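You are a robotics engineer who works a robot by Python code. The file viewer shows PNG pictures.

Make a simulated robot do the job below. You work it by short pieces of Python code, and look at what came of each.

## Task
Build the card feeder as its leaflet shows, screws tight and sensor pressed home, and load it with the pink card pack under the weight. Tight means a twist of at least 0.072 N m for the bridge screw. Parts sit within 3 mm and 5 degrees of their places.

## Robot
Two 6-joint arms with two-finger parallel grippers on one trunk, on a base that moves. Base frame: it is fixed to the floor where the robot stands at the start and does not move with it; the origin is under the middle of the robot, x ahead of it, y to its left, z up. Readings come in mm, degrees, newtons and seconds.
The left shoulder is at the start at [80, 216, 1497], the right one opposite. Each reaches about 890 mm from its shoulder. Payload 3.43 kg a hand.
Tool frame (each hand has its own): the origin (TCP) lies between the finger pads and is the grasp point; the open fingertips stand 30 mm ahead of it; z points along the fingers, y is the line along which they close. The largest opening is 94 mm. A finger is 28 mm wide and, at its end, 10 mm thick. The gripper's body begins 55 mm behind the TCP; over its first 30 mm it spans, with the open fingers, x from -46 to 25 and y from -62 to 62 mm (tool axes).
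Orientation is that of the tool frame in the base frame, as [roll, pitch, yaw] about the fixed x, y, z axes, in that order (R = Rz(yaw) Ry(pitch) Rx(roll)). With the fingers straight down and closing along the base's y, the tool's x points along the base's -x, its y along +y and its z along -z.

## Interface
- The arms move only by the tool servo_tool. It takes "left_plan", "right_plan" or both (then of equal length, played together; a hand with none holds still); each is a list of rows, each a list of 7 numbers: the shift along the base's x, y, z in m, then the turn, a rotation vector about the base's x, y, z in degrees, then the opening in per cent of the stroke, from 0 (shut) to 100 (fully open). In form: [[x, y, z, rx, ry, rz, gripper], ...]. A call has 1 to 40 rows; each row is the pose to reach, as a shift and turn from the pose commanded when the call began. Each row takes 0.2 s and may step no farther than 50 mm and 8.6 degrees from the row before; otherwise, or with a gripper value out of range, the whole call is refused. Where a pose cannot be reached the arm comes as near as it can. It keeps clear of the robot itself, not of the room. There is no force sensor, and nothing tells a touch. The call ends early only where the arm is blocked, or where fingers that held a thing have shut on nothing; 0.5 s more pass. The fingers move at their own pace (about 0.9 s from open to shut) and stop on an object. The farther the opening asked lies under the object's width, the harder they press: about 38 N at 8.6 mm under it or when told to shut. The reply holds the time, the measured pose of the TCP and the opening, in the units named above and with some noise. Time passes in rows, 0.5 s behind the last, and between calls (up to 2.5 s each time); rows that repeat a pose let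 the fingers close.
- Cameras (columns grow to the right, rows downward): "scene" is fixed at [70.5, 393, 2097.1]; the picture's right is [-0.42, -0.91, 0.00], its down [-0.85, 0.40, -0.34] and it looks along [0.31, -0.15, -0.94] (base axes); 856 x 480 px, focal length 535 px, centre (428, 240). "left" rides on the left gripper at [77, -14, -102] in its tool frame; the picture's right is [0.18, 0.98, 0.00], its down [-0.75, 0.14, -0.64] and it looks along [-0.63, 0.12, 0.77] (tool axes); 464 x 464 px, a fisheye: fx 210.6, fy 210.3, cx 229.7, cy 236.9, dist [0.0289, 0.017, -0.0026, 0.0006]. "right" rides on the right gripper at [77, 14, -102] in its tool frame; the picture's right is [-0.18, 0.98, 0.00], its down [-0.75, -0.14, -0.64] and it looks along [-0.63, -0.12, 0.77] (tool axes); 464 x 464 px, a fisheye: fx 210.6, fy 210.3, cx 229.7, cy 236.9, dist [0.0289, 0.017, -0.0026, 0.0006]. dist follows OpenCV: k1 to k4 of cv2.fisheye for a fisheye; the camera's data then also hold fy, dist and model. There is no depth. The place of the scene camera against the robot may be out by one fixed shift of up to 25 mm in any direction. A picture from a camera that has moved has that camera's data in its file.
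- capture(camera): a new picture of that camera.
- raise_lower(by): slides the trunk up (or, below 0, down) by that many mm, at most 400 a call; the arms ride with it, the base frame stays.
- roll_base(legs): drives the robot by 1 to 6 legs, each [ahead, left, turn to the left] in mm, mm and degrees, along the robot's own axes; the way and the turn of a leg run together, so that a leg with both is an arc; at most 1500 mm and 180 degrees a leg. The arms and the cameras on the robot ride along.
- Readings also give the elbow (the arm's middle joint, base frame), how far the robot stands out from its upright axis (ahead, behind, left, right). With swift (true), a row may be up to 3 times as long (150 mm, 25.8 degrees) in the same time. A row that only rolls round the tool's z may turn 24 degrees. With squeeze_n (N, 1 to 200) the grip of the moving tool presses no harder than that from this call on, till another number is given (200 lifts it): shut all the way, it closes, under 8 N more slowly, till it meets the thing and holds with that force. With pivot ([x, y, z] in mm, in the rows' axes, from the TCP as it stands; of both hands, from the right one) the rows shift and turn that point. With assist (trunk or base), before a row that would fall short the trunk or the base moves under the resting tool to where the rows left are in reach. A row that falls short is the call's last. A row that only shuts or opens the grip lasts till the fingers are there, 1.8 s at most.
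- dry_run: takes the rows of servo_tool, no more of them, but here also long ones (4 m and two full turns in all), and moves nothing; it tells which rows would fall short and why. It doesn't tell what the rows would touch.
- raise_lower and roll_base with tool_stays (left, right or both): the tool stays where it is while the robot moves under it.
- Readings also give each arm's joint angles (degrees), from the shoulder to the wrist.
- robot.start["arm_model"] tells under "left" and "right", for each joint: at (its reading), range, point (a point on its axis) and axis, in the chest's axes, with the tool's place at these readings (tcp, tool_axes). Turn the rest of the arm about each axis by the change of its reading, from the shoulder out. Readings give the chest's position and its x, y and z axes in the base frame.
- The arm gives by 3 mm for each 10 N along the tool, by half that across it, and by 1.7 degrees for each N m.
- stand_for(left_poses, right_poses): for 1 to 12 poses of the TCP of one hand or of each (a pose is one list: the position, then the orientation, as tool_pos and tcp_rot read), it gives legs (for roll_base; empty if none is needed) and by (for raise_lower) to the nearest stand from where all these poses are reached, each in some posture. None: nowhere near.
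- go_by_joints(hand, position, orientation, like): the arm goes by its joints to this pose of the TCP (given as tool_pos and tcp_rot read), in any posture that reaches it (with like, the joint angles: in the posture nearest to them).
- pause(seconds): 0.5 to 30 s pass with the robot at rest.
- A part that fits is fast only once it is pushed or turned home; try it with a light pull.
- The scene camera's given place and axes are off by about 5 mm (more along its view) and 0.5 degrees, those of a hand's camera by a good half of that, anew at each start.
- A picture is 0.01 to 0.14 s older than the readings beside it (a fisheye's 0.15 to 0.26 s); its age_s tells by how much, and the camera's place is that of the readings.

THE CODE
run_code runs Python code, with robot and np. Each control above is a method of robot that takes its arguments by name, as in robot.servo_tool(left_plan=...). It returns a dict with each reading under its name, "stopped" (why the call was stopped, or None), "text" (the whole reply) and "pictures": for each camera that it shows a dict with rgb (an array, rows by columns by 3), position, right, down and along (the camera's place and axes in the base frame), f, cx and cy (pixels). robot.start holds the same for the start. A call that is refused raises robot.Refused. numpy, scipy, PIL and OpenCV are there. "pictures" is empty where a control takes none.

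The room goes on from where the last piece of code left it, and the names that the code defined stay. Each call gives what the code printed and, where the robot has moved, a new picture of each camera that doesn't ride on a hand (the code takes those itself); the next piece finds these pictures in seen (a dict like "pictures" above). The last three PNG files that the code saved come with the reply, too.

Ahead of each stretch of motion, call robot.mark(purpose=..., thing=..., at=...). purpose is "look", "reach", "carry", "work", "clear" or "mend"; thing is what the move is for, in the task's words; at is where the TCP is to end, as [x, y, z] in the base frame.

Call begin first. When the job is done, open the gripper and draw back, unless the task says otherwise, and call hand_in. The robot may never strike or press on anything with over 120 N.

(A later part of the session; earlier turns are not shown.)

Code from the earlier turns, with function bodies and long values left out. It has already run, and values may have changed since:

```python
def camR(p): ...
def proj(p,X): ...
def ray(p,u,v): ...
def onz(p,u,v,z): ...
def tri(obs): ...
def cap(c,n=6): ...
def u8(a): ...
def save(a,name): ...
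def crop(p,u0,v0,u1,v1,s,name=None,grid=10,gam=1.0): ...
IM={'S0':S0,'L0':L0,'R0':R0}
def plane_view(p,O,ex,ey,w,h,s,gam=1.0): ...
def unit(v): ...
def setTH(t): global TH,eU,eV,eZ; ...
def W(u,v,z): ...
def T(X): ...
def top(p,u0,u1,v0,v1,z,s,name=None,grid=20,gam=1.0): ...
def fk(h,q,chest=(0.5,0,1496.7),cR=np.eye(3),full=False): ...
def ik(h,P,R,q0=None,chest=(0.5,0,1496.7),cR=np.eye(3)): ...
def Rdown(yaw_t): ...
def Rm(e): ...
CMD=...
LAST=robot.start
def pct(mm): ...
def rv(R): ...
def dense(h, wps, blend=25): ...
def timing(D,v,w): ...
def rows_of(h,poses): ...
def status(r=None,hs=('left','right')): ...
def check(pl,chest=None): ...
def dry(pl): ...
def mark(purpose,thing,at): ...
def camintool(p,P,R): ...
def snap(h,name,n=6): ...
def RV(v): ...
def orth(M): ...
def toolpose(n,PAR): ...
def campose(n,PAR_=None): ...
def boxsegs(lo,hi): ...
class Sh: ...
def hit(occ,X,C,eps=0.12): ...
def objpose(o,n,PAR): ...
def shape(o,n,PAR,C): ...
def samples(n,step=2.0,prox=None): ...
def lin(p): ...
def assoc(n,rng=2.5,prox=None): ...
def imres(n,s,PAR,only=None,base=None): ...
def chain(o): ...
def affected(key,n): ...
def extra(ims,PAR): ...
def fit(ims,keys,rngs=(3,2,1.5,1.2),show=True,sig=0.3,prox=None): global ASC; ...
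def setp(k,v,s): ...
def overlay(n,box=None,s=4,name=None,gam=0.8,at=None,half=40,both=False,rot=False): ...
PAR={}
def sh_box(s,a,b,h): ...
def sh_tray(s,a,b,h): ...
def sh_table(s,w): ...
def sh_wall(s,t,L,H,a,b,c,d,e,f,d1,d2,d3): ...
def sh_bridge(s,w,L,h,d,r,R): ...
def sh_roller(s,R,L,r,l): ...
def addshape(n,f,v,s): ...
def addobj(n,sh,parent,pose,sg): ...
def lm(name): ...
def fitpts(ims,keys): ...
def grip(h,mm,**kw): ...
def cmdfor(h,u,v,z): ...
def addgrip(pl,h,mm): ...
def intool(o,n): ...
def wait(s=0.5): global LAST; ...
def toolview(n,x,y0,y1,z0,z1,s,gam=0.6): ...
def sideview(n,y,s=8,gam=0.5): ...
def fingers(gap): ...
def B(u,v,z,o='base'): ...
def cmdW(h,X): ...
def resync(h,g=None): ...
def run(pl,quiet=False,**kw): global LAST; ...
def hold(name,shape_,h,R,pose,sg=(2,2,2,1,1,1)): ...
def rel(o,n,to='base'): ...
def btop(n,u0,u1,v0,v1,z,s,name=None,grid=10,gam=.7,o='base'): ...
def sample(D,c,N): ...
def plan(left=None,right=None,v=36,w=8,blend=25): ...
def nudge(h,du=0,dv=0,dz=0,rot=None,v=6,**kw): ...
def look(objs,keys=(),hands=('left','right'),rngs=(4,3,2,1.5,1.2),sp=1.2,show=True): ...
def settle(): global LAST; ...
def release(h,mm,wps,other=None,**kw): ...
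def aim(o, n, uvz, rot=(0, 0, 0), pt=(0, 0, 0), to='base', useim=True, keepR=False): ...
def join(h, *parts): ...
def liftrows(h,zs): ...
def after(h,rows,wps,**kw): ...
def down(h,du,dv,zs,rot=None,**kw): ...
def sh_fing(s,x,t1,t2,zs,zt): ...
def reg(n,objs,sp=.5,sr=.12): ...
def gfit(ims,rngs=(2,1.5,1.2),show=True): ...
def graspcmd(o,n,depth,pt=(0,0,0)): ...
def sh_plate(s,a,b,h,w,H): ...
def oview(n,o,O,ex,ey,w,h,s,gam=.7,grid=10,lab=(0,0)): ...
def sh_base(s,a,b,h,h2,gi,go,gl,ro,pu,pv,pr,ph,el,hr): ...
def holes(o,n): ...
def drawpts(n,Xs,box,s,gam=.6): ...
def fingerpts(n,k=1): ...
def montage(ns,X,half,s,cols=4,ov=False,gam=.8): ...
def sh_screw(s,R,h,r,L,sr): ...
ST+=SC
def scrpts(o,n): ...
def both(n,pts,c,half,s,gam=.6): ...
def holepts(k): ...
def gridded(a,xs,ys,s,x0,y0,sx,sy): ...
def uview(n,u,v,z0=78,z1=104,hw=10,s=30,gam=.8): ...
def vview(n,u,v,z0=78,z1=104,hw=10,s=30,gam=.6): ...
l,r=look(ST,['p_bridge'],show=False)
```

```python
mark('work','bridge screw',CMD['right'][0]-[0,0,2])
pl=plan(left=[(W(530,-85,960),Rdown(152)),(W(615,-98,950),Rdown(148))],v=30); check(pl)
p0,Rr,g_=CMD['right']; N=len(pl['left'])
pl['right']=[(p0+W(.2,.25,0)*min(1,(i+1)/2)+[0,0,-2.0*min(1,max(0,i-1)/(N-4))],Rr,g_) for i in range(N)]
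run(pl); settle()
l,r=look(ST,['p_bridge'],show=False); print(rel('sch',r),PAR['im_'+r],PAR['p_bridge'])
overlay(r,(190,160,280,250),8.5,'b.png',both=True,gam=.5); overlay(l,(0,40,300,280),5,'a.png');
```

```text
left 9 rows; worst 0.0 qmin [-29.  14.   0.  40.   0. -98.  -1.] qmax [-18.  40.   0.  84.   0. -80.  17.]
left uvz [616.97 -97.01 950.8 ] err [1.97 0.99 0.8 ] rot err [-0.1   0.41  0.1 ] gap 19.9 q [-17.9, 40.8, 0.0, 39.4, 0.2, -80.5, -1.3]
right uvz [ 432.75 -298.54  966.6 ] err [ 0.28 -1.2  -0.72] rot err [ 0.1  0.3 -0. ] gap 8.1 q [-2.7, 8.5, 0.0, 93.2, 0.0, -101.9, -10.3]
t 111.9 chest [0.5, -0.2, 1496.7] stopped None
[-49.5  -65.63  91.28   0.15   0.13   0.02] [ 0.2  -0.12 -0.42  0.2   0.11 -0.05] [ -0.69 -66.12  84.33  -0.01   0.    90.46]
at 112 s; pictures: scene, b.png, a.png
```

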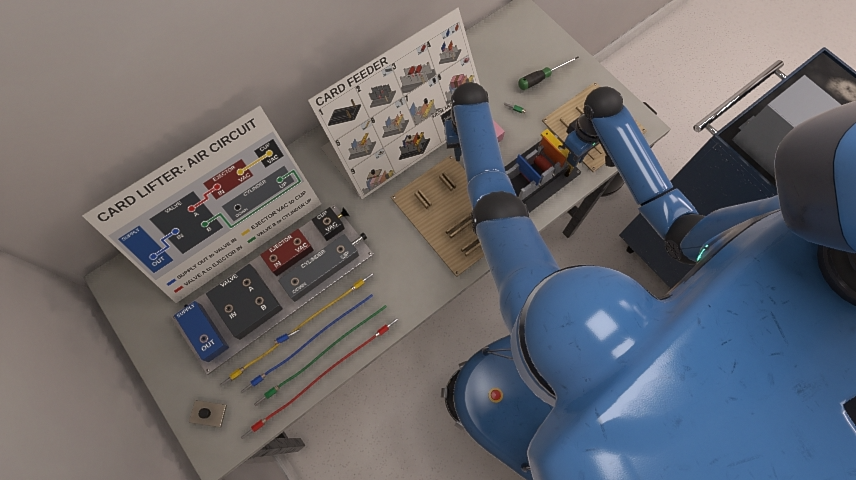

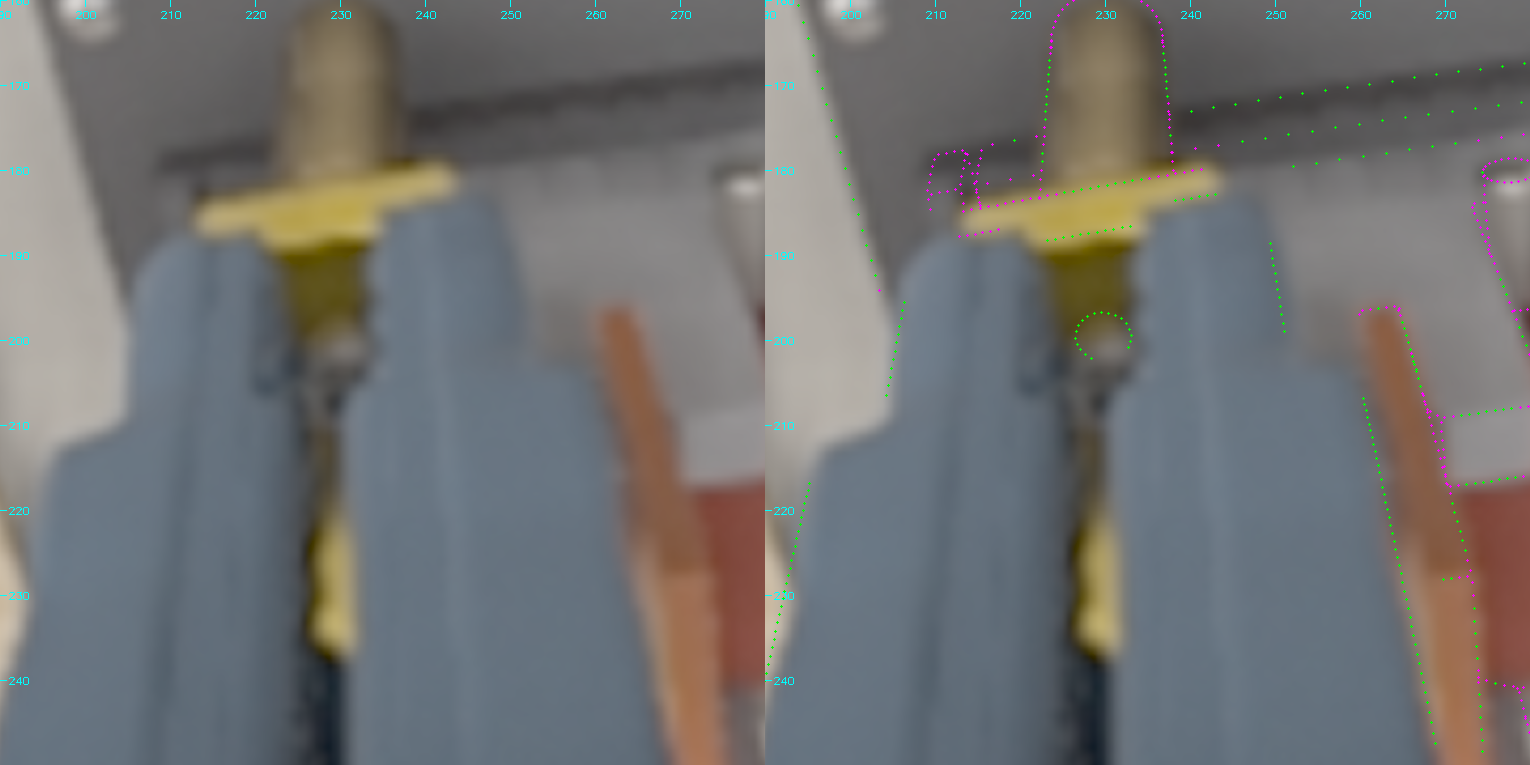

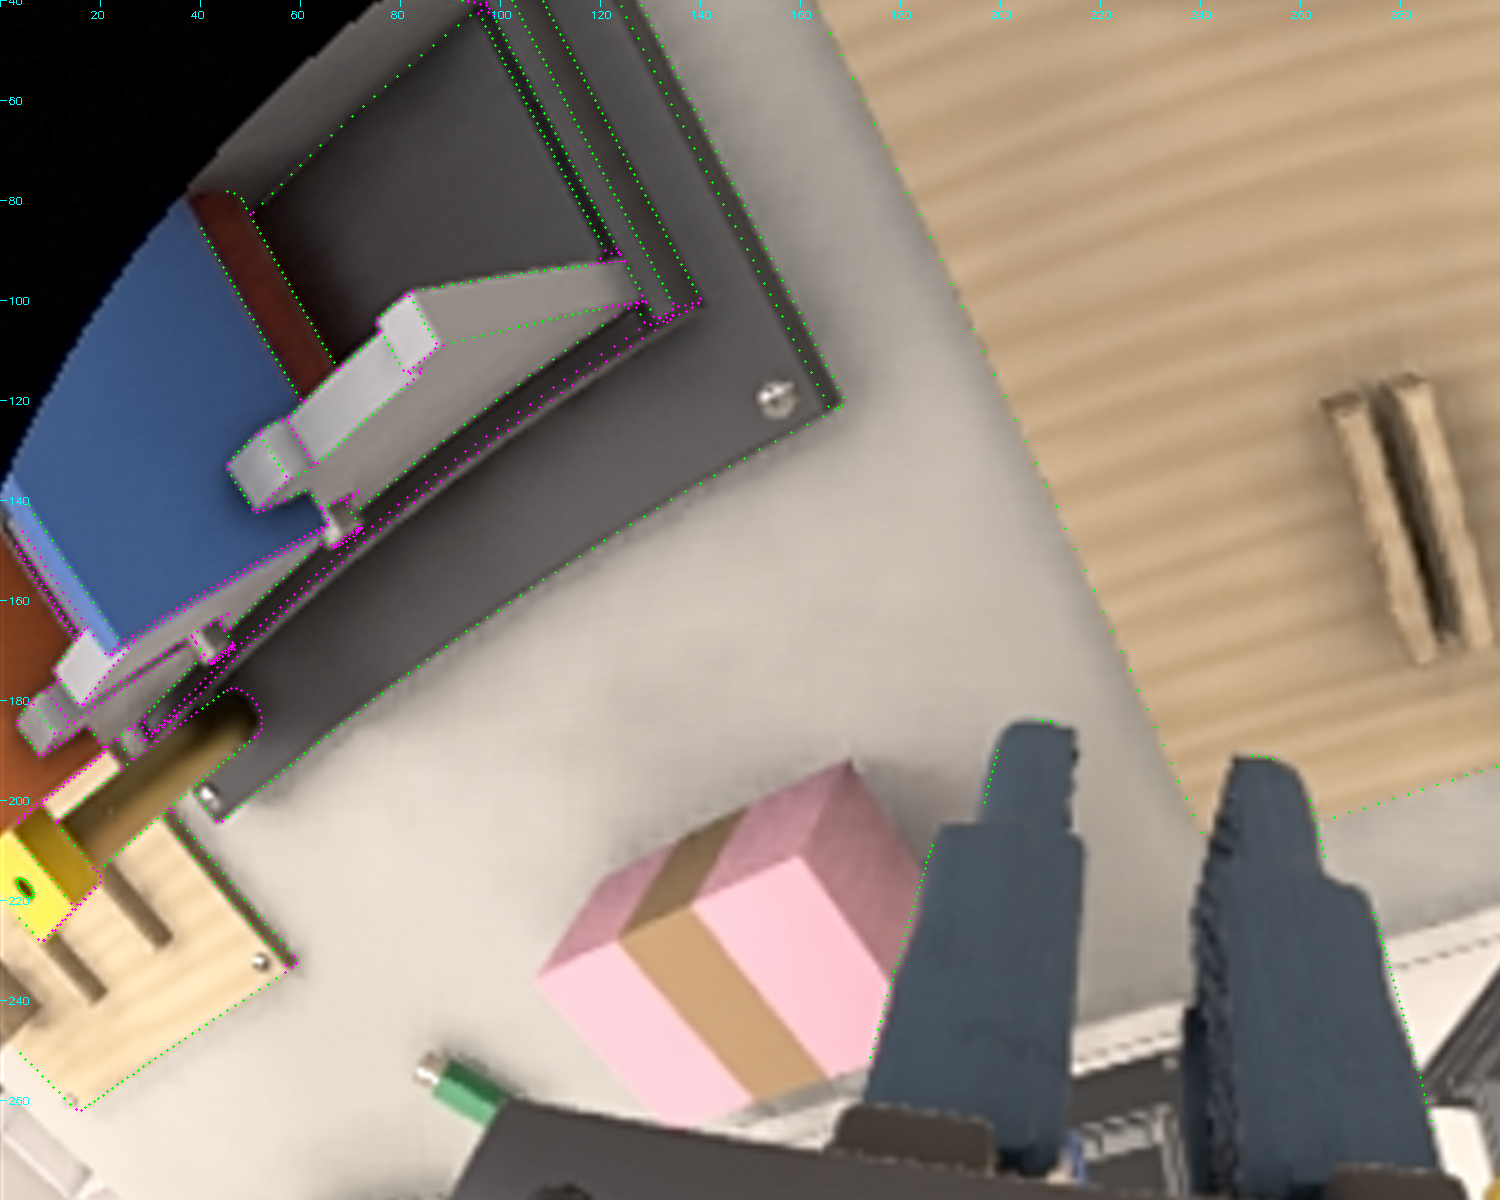

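```python
grip('right',15); settle()
l,r=look(ST,['p_bridge'],show=False); print(rel('sch',r),PAR['im_'+r],PAR['p_bridge'])
save(np.hstack([crop(IM[n],212,178,250,216,14,gam=.5) for n in ['R42','R43',r]]),'a.png')
save(np.hstack([btop(r,-62,-38,-78,-54,91,30,grid=2,gam=.5),vview(r,-50,-66)[:720]]),'b.png')
overlay(l,(0,180,60,240),12,'c.png',both=True);
```

```text
right uvz [ 433.05 -297.69  968.  ] err [ 0.57 -0.34  0.68] rot err [ 0.1  0.3 -0. ] gap 15.2 q [-2.7, 8.5, 0.0, 93.3, 0.0, -102.0, -10.3]
t 113.2 chest [0.6, -0.4, 1496.8] stopped None
[-49.11 -65.76  91.94   0.15   0.11   0.01] [ 0.58 -0.26  0.24  0.2   0.09 -0.06] [ -0.72 -66.28  84.36  -0.01   0.02  90.6 ]
at 114 s; pictures: scene, a.png, b.png, c.png
```

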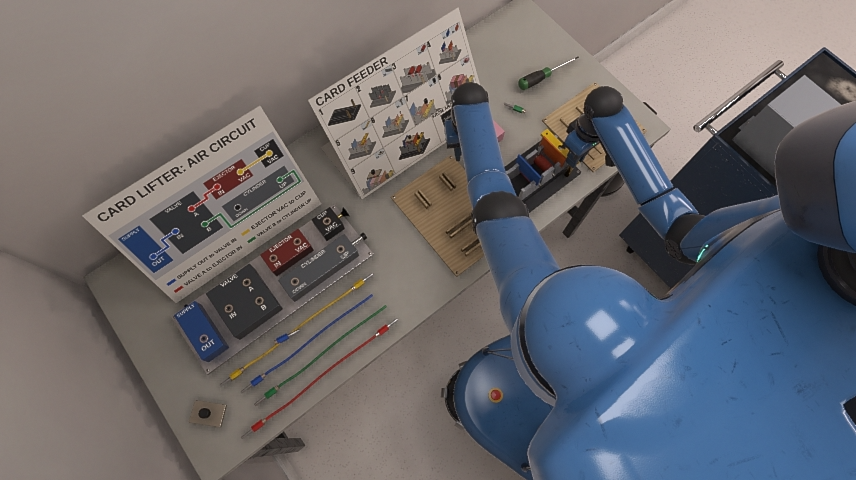

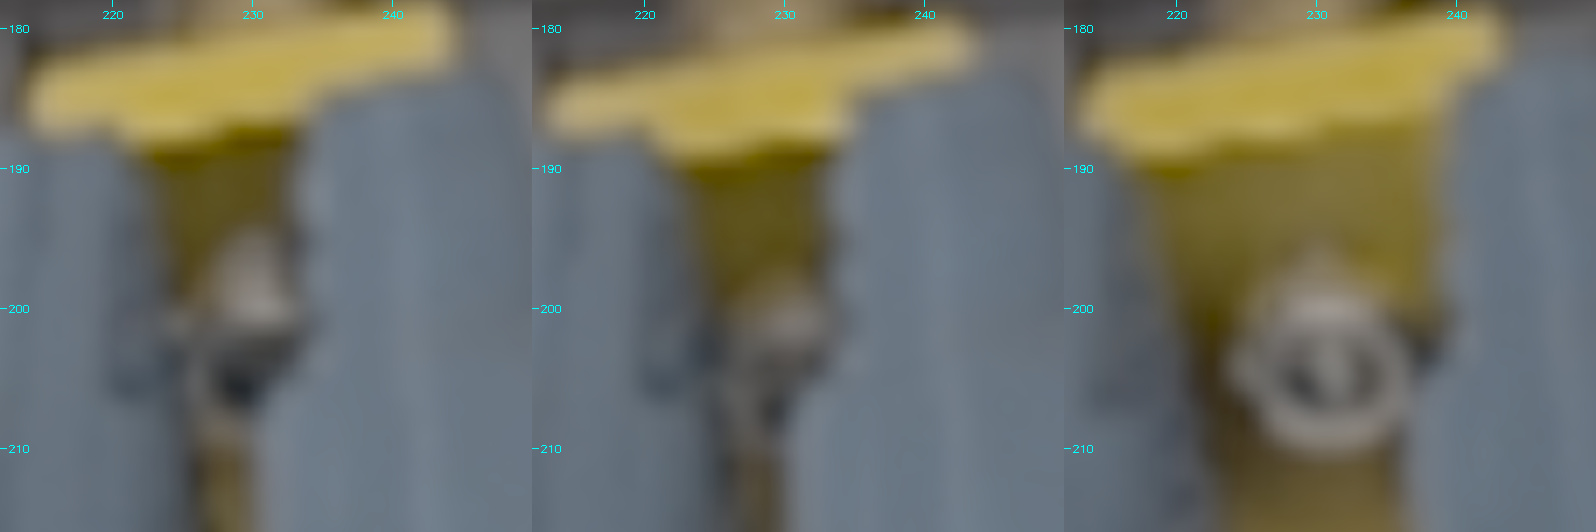

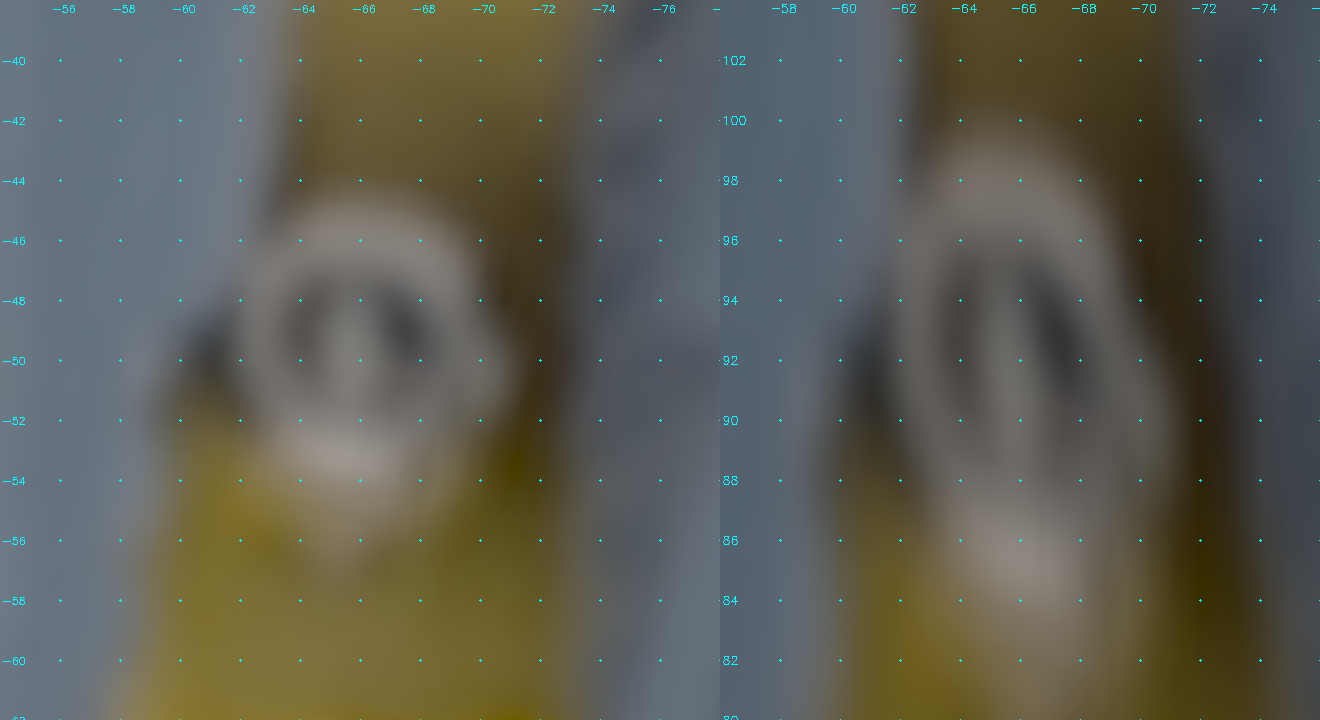

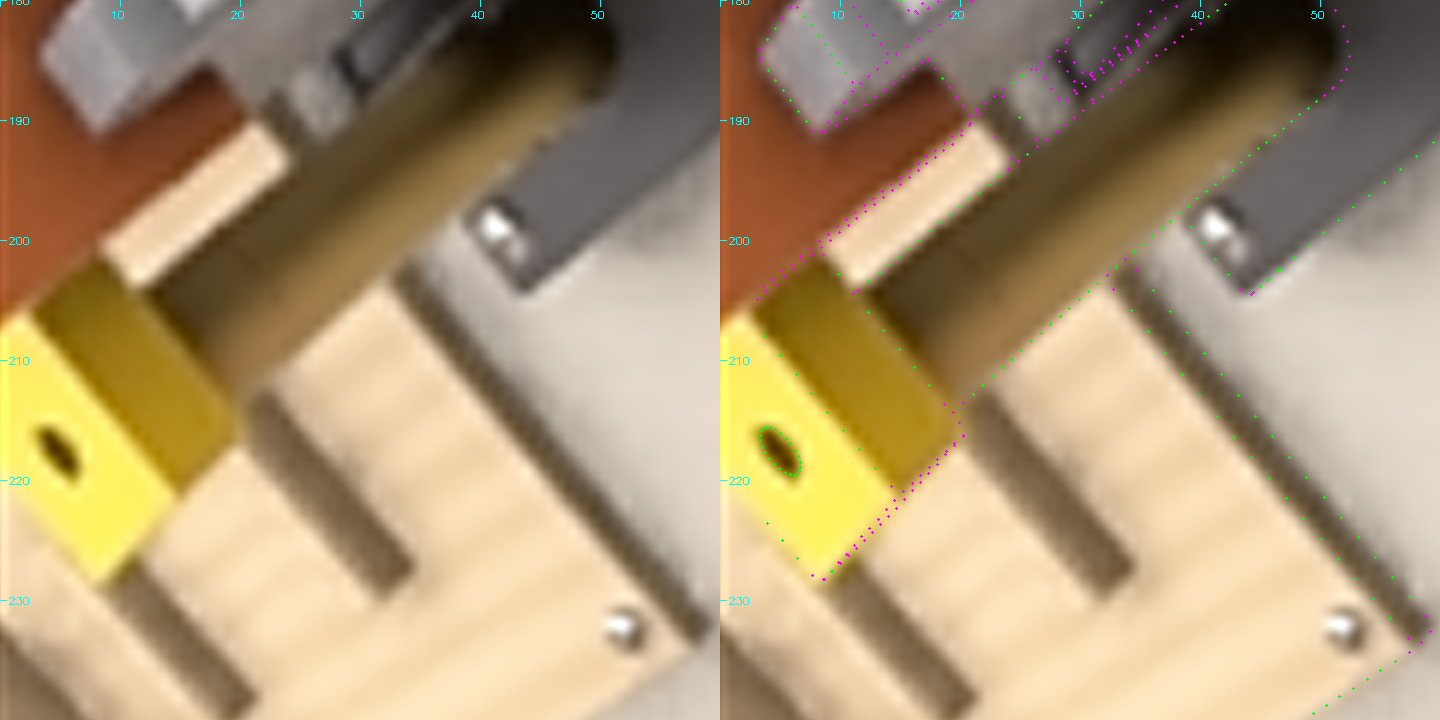

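```python
def yaw_of(h): x=T(CMD[h][1][:,0]); return np.degrees(np.arctan2(x[1],x[0]))%360
def spin(p0,p1,y0,y1,gap,step=23):
    n=int(np.ceil(abs(y1-y0)/step))+1; w=np.ones(n); w[0]=.6; w[-1]=.4; t=np.cumsum(w)/w.sum()
    return [(p0+(p1-p0)*x,y0+(y1-y0)*x,gap) for x in t]
def runyaw(h,rows,y0,quiet=False,**kw):
    # rows: (position, yaw in table frame, opening %), tool pointing straight down; turns may exceed 180 degrees
    global LAST
    for i in range(0,len(rows),40):
        ch=rows[i:i+40]
        pl_=[[*((p-CMD[h][0])/1000).tolist(),0.,0.,float(y-y0),float(g)] for p,y,g in ch]
        r=robot.servo_tool(**{h+'_plan':pl_},**kw); LAST=r
        CMD[h]=[ch[-1][0],RV([0,0,ch[-1][1]-y0])@CMD[h][1],ch[-1][2]]; y0=ch[-1][1]
        if r['stopped']: print('STOPPED',r['text']); raise RuntimeError('stopped')
    if not quiet: status(r,[h])
    return y0
YAW=yaw_of('right'); print(YAW)
p0=CMD['right'][0]; p1=p0+W(-.8,-.3,2.5); g_=CMD['right'][2]
YAW=runyaw('right',[(p1,YAW+5,g_)]+spin(p1,p1,YAW+5,270,g_),YAW); settle()
l,r=look(ST,['p_bridge'],show=False); print(PAR['im_'+r],PAR['p_bridge'])
overlay(r,(150,130,350,270),7.5,'a.png',gam=.6)
save(np.hstack([btop(r,-62,-38,-78,-54,92.5,30,grid=2,gam=.5),btop('R44',-62,-38,-78,-54,92.5,30,grid=2,gam=.5)]),'b.png')
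```

```text
180.19999999999996
right uvz [ 432.77 -298.03  967.1 ] err [ 1.09 -0.39 -2.72] rot err [0.1 0.  0.1] gap 15.2 q [-2.7, 8.2, 0.0, 93.9, 0.1, -102.2, -100.1]
t 115.5 chest [0.7, -0.4, 1496.8] stopped None
[-0.7  -0.23  0.08  0.14  0.17 -0.03] [ -0.65 -66.51  84.17  -0.01   0.12  90.19]
at 116 s; pictures: scene, a.png, b.png
```

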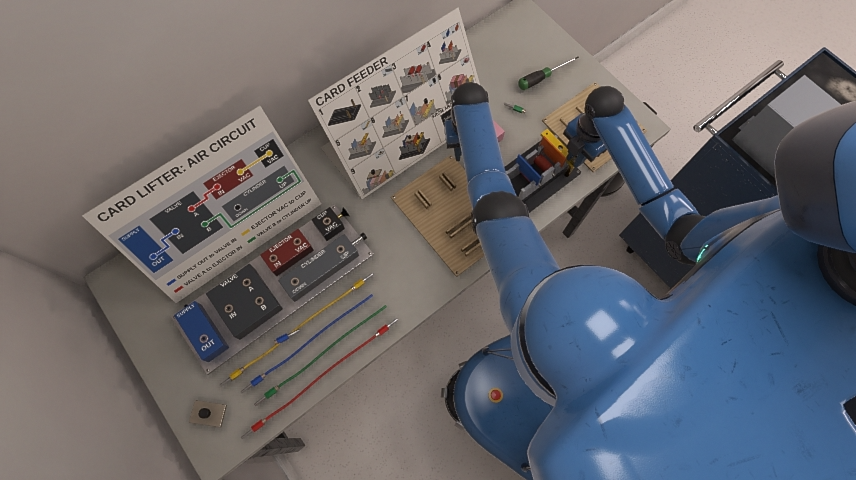

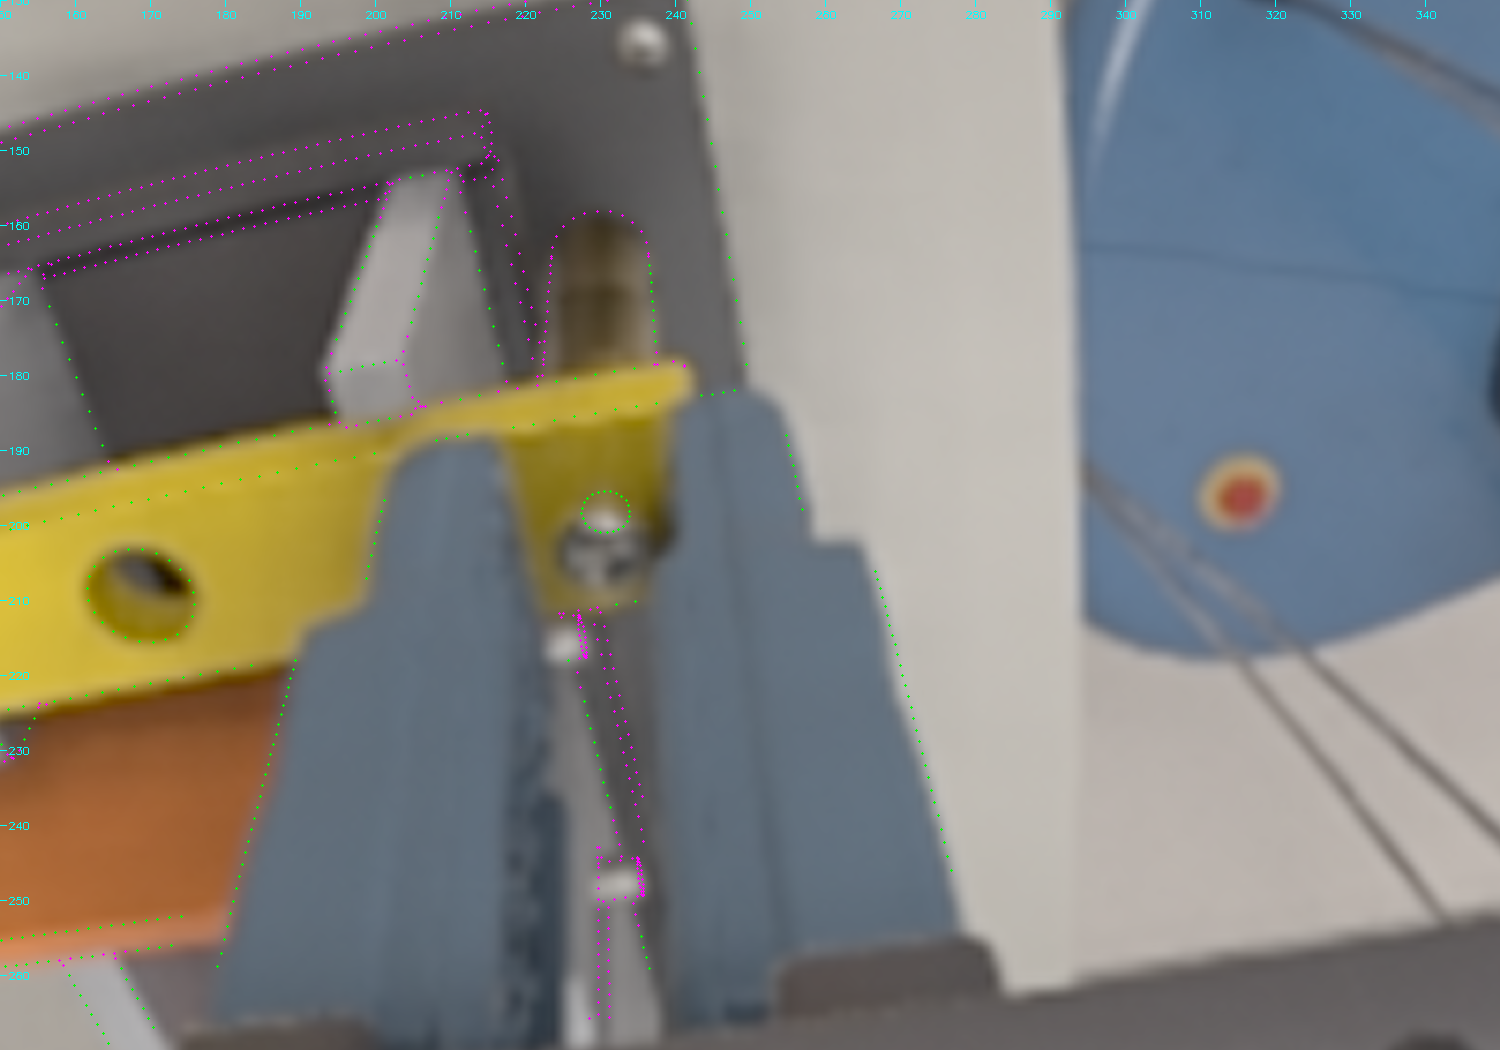

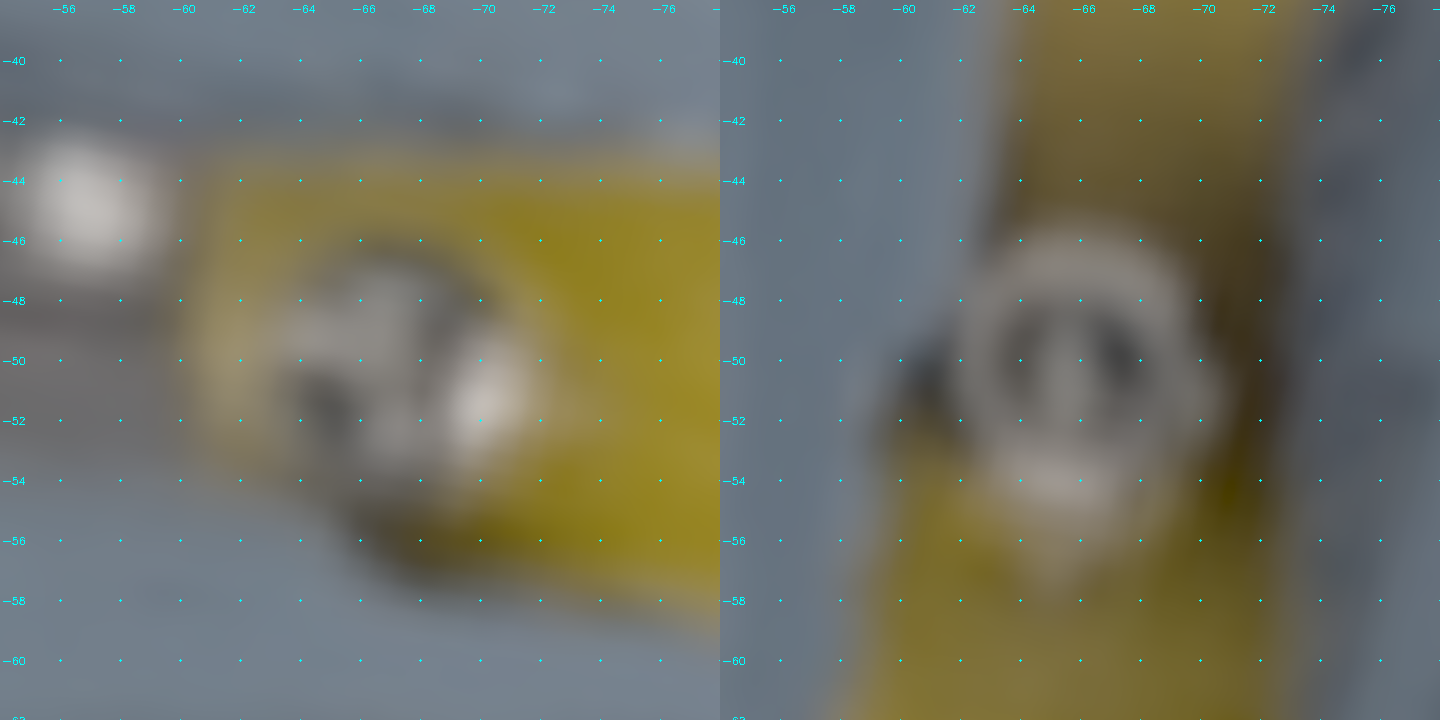

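```python
def toolrel(n):
    P,R=toolpose(n,PAR); Pb,Rb=objpose('base',n,PAR); return Rb.T@(P+R@[0,0,29.5]-Pb)
print(toolrel(r))
BIAS=np.array([.1,-.2,-.2])
def tipcmd(u,v,z): return cmdW('right',B(u,v,z+29.5))-W(*BIAS)
SU,SV=-50.1,-66.2
pa=tipcmd(SU,SV,87.2); g_=pct(15)
rows=spin(CMD['right'][0],pa,YAW,336,g_)+[(pa,336,0.)]
YAW=runyaw('right',rows,YAW,squeeze_n=200); settle()
l,r=look(ST,['p_bridge'],show=False); print(r,toolrel(r),PAR['im_'+r],PAR['p_bridge'],LAST['right_finger_gap'])
ra=r
pb=tipcmd(SU,SV,86.6); pc=tipcmd(SU,SV,85.9)
YAW=runyaw('right',[(pb,333,0.)]+spin(pb,pc,333,3,0.),YAW); settle()
l,r=look(ST,['p_bridge'],show=False); print(r,toolrel(r),PAR['im_'+r],PAR['p_bridge'],LAST['right_finger_gap'])
save(np.hstack([crop(IM[n],205,170,255,220,15,gam=.5) for n in [ra,r]]),'a.png')
```

```text
[-51.01 -66.02  88.68]
right uvz [ 432.56 -299.42  968.  ] err [ 0.83 -1.63 -0.62] rot err [0.21 0.23 0.2 ] gap 7.6 q [-2.7, 8.5, 0.0, 93.4, 0.0, -102.1, -166.2]
t 117.8 chest [0.7, 0.2, 1496.7] stopped None
R46 [-50.31 -66.41  86.72] [ 0.05 -0.44 -0.68  0.01  0.36  0.02] [ -0.89 -66.59  84.    -0.04   0.02  90.37] 7.6
right uvz [ 431.42 -297.63  966.2 ] err [-0.3   0.16 -1.12] rot err [ 0.11 -0.19 -0.1 ] gap 7.6 q [-2.6, 8.1, 0.0, 93.8, 0.2, -101.6, 167.1]
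t 122.1 chest [1.4, 0.3, 1496.5] stopped None
R47 [-50.17 -66.45  86.06] [-0.08 -0.5  -0.04  0.05 -0.18 -0.34] [ -0.83 -66.52  84.25  -0.06   0.19  90.06] 7.6
at 123 s; pictures: scene, a.png
```

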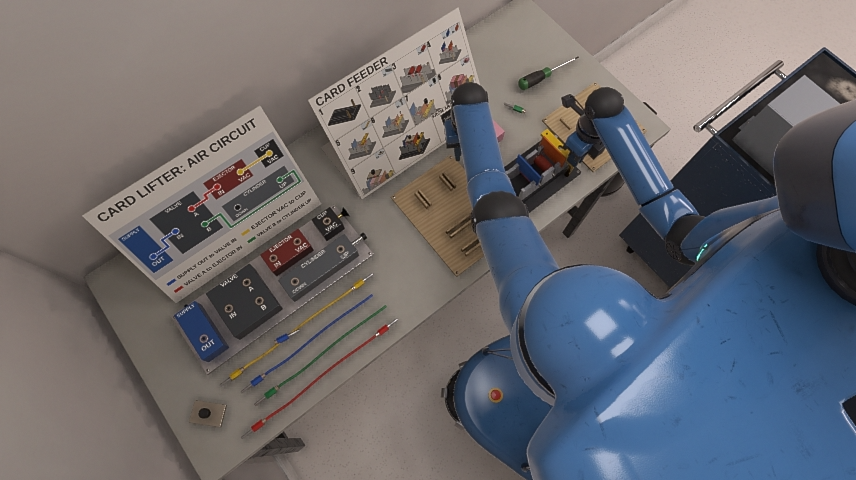

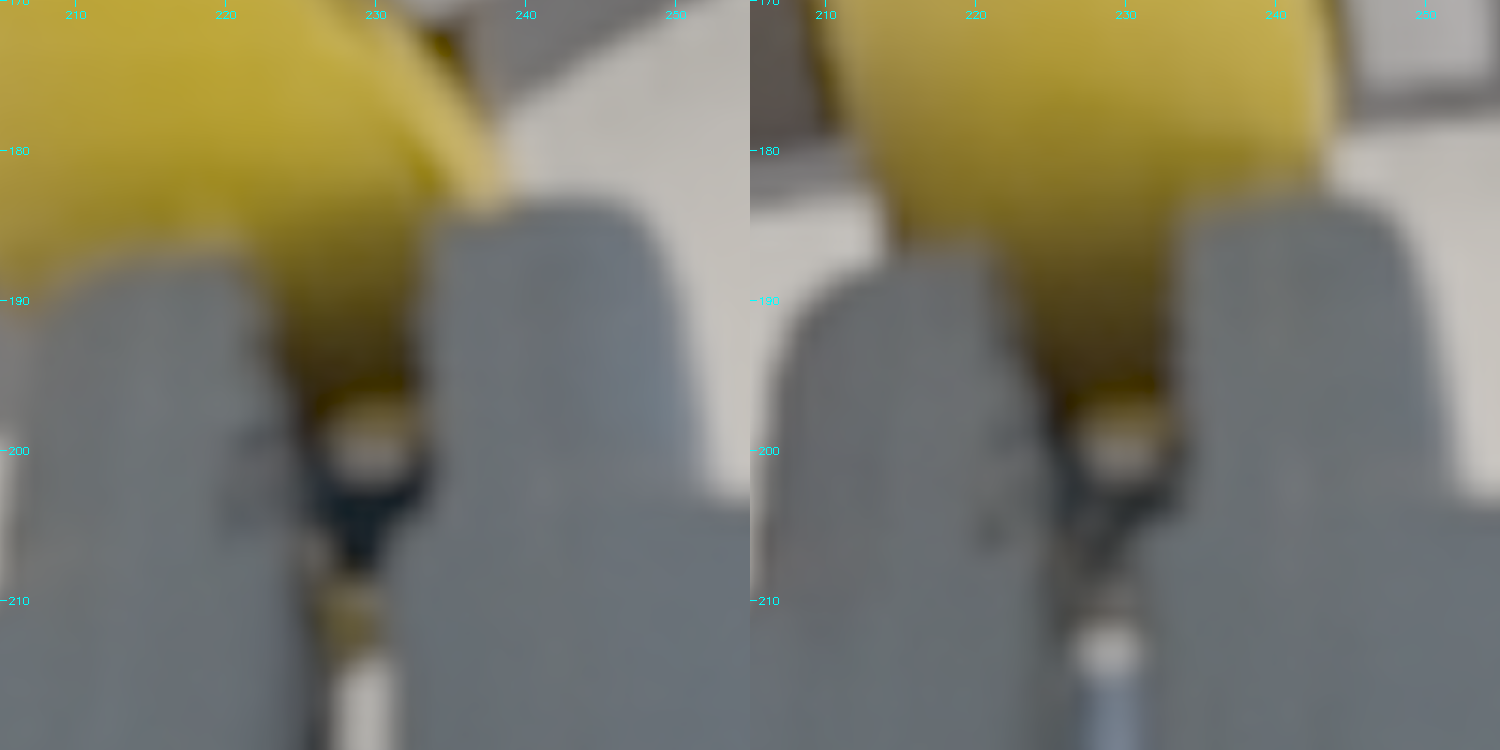

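```python
down('right',0,0,[-1.2,-2.4,-2.6]); settle()
l,r=look(ST,['p_bridge'],show=False,sp=2.5); print(r,toolrel(r),PAR['im_'+r],PAR['p_bridge'],LAST['right_finger_gap'])
save(np.hstack([crop(IM[n],205,170,255,220,15,gam=.5) for n in ['R47',r]]),'a.png')
overlay(r,(100,0,360,230),5,'b.png',gam=.7);
```

```text
right uvz [ 431.5  -297.75  966.2 ] err [-0.22  0.04 -3.72] rot err [ 0.2  -0.09 -0.1 ] gap 7.6 q [-2.6, 8.1, 0.0, 93.8, 0.3, -101.8, 167.1]
t 123.2 chest [1.6, 0.3, 1496.5] stopped None
R48 [-50.21 -66.43  86.09] [-0.05 -0.54 -2.61  0.17 -0.05 -0.34] [ -0.85 -66.52  84.14  -0.05   0.19  90.04] 7.6
at 124 s; pictures: scene, a.png, b.png
```

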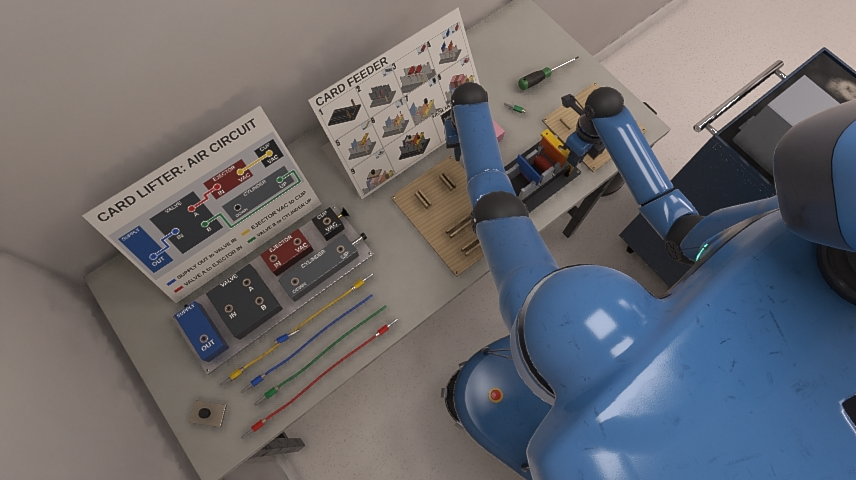

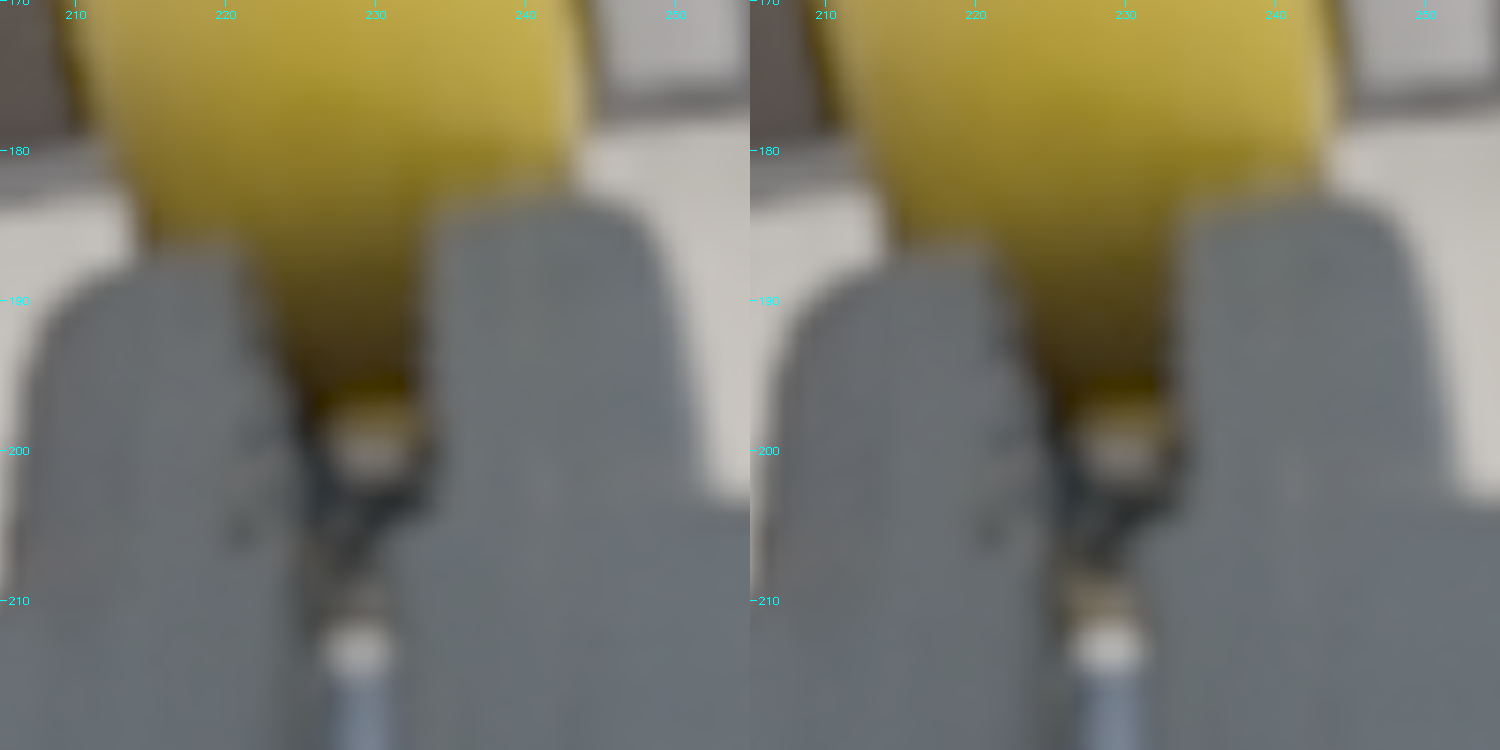

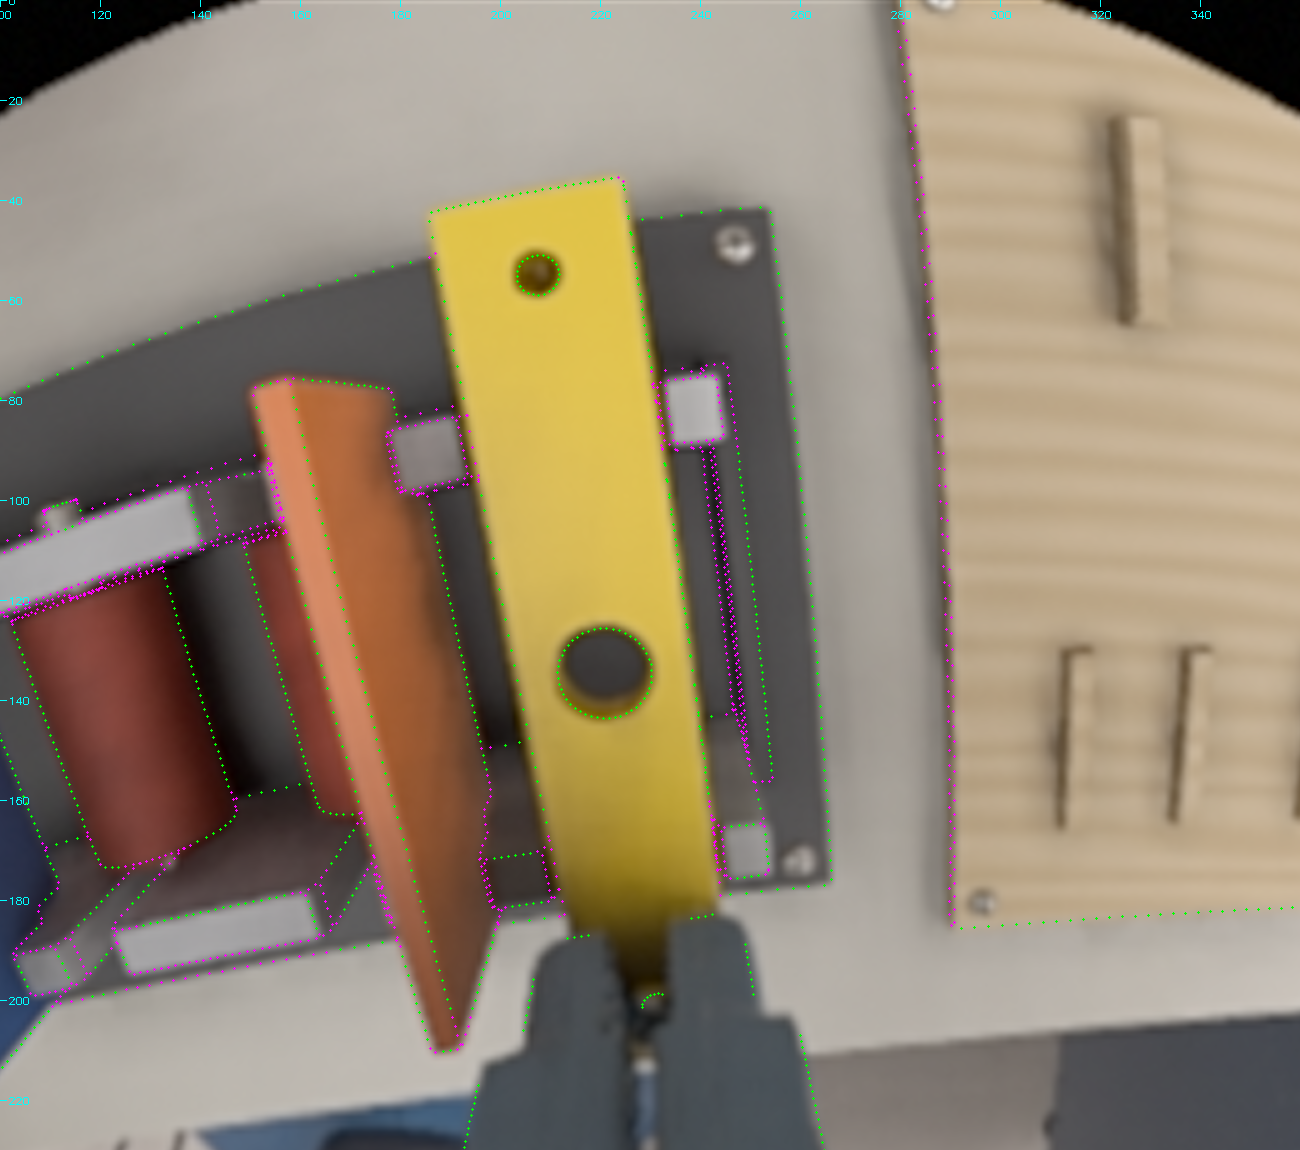

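```python
def stroke(u,v,z,ya,yb,feed=.75,measure=True,open_first=True,**kw):
    global YAW,l,r
    pa=tipcmd(u,v,z); p0=CMD['right'][0]; g_=pct(15); up=np.array([0,0,1.2])
    rows=([(p0,YAW,g_)] if open_first else [])+spin(pa+up,pa+up,YAW,ya,g_)
    rows[-1]=(pa,ya,g_); rows.append((pa,ya,0.))
    turn=spin(pa,pa-[0,0,feed],ya,yb,0.)
    if not measure:
        YAW=runyaw('right',rows+turn,YAW,quiet=True,**kw); print('gap',LAST['right_finger_gap']); return
    YAW=runyaw('right',rows,YAW,quiet=True,**kw); settle()
    ra,=look(ST,hands=('right',),show=False); ga=LAST['right_finger_gap']
    YAW=runyaw('right',turn,YAW,quiet=True); settle()
    r,=look(ST,['p_bridge'],hands=('right',),show=False)
    print(ra,r,toolrel(ra),toolrel(r),'sank %.2f'%(toolrel(ra)[2]-toolrel(r)[2]),'im',PAR['im_'+r],'gap',ga,LAST['right_finger_gap'],'bridge',PAR['p_bridge'][[0,1,2,5]])
    return ra,r
mark('work','bridge screw',tipcmd(SU,SV,85.5))
p0=CMD['right'][0]-[0,0,2]
YAW=runyaw('right',[(p0,YAW,0.),(p0,YAW,pct(15))],YAW,quiet=True)
out=[stroke(SU,SV,86.8,336,3,open_first=False)]
out.append(stroke(SU,SV,86.6,336,3))
save(np.hstack([crop(IM[n],212,175,248,220,11,gam=.5) for x in out for n in x]),'a.png')
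```

```text
R49 R50 [-50.46 -66.31  87.64] [-50.31 -66.42  86.96] sank 0.68 im [-0.18 -0.53  0.71  0.16 -0.11 -0.22] gap 7.9 7.8 bridge [ -1.   -66.51  84.79  89.99]
R51 R52 [-49.52 -66.62  87.62] [-49.3  -66.42  87.1 ] sank 0.52 im [ 0.76 -0.39  1.05 -0.1  -0.24 -0.24] gap 7.4 7.4 bridge [ -1.02 -66.54  84.91  90.02]
at 143 s; pictures: scene, a.png
```

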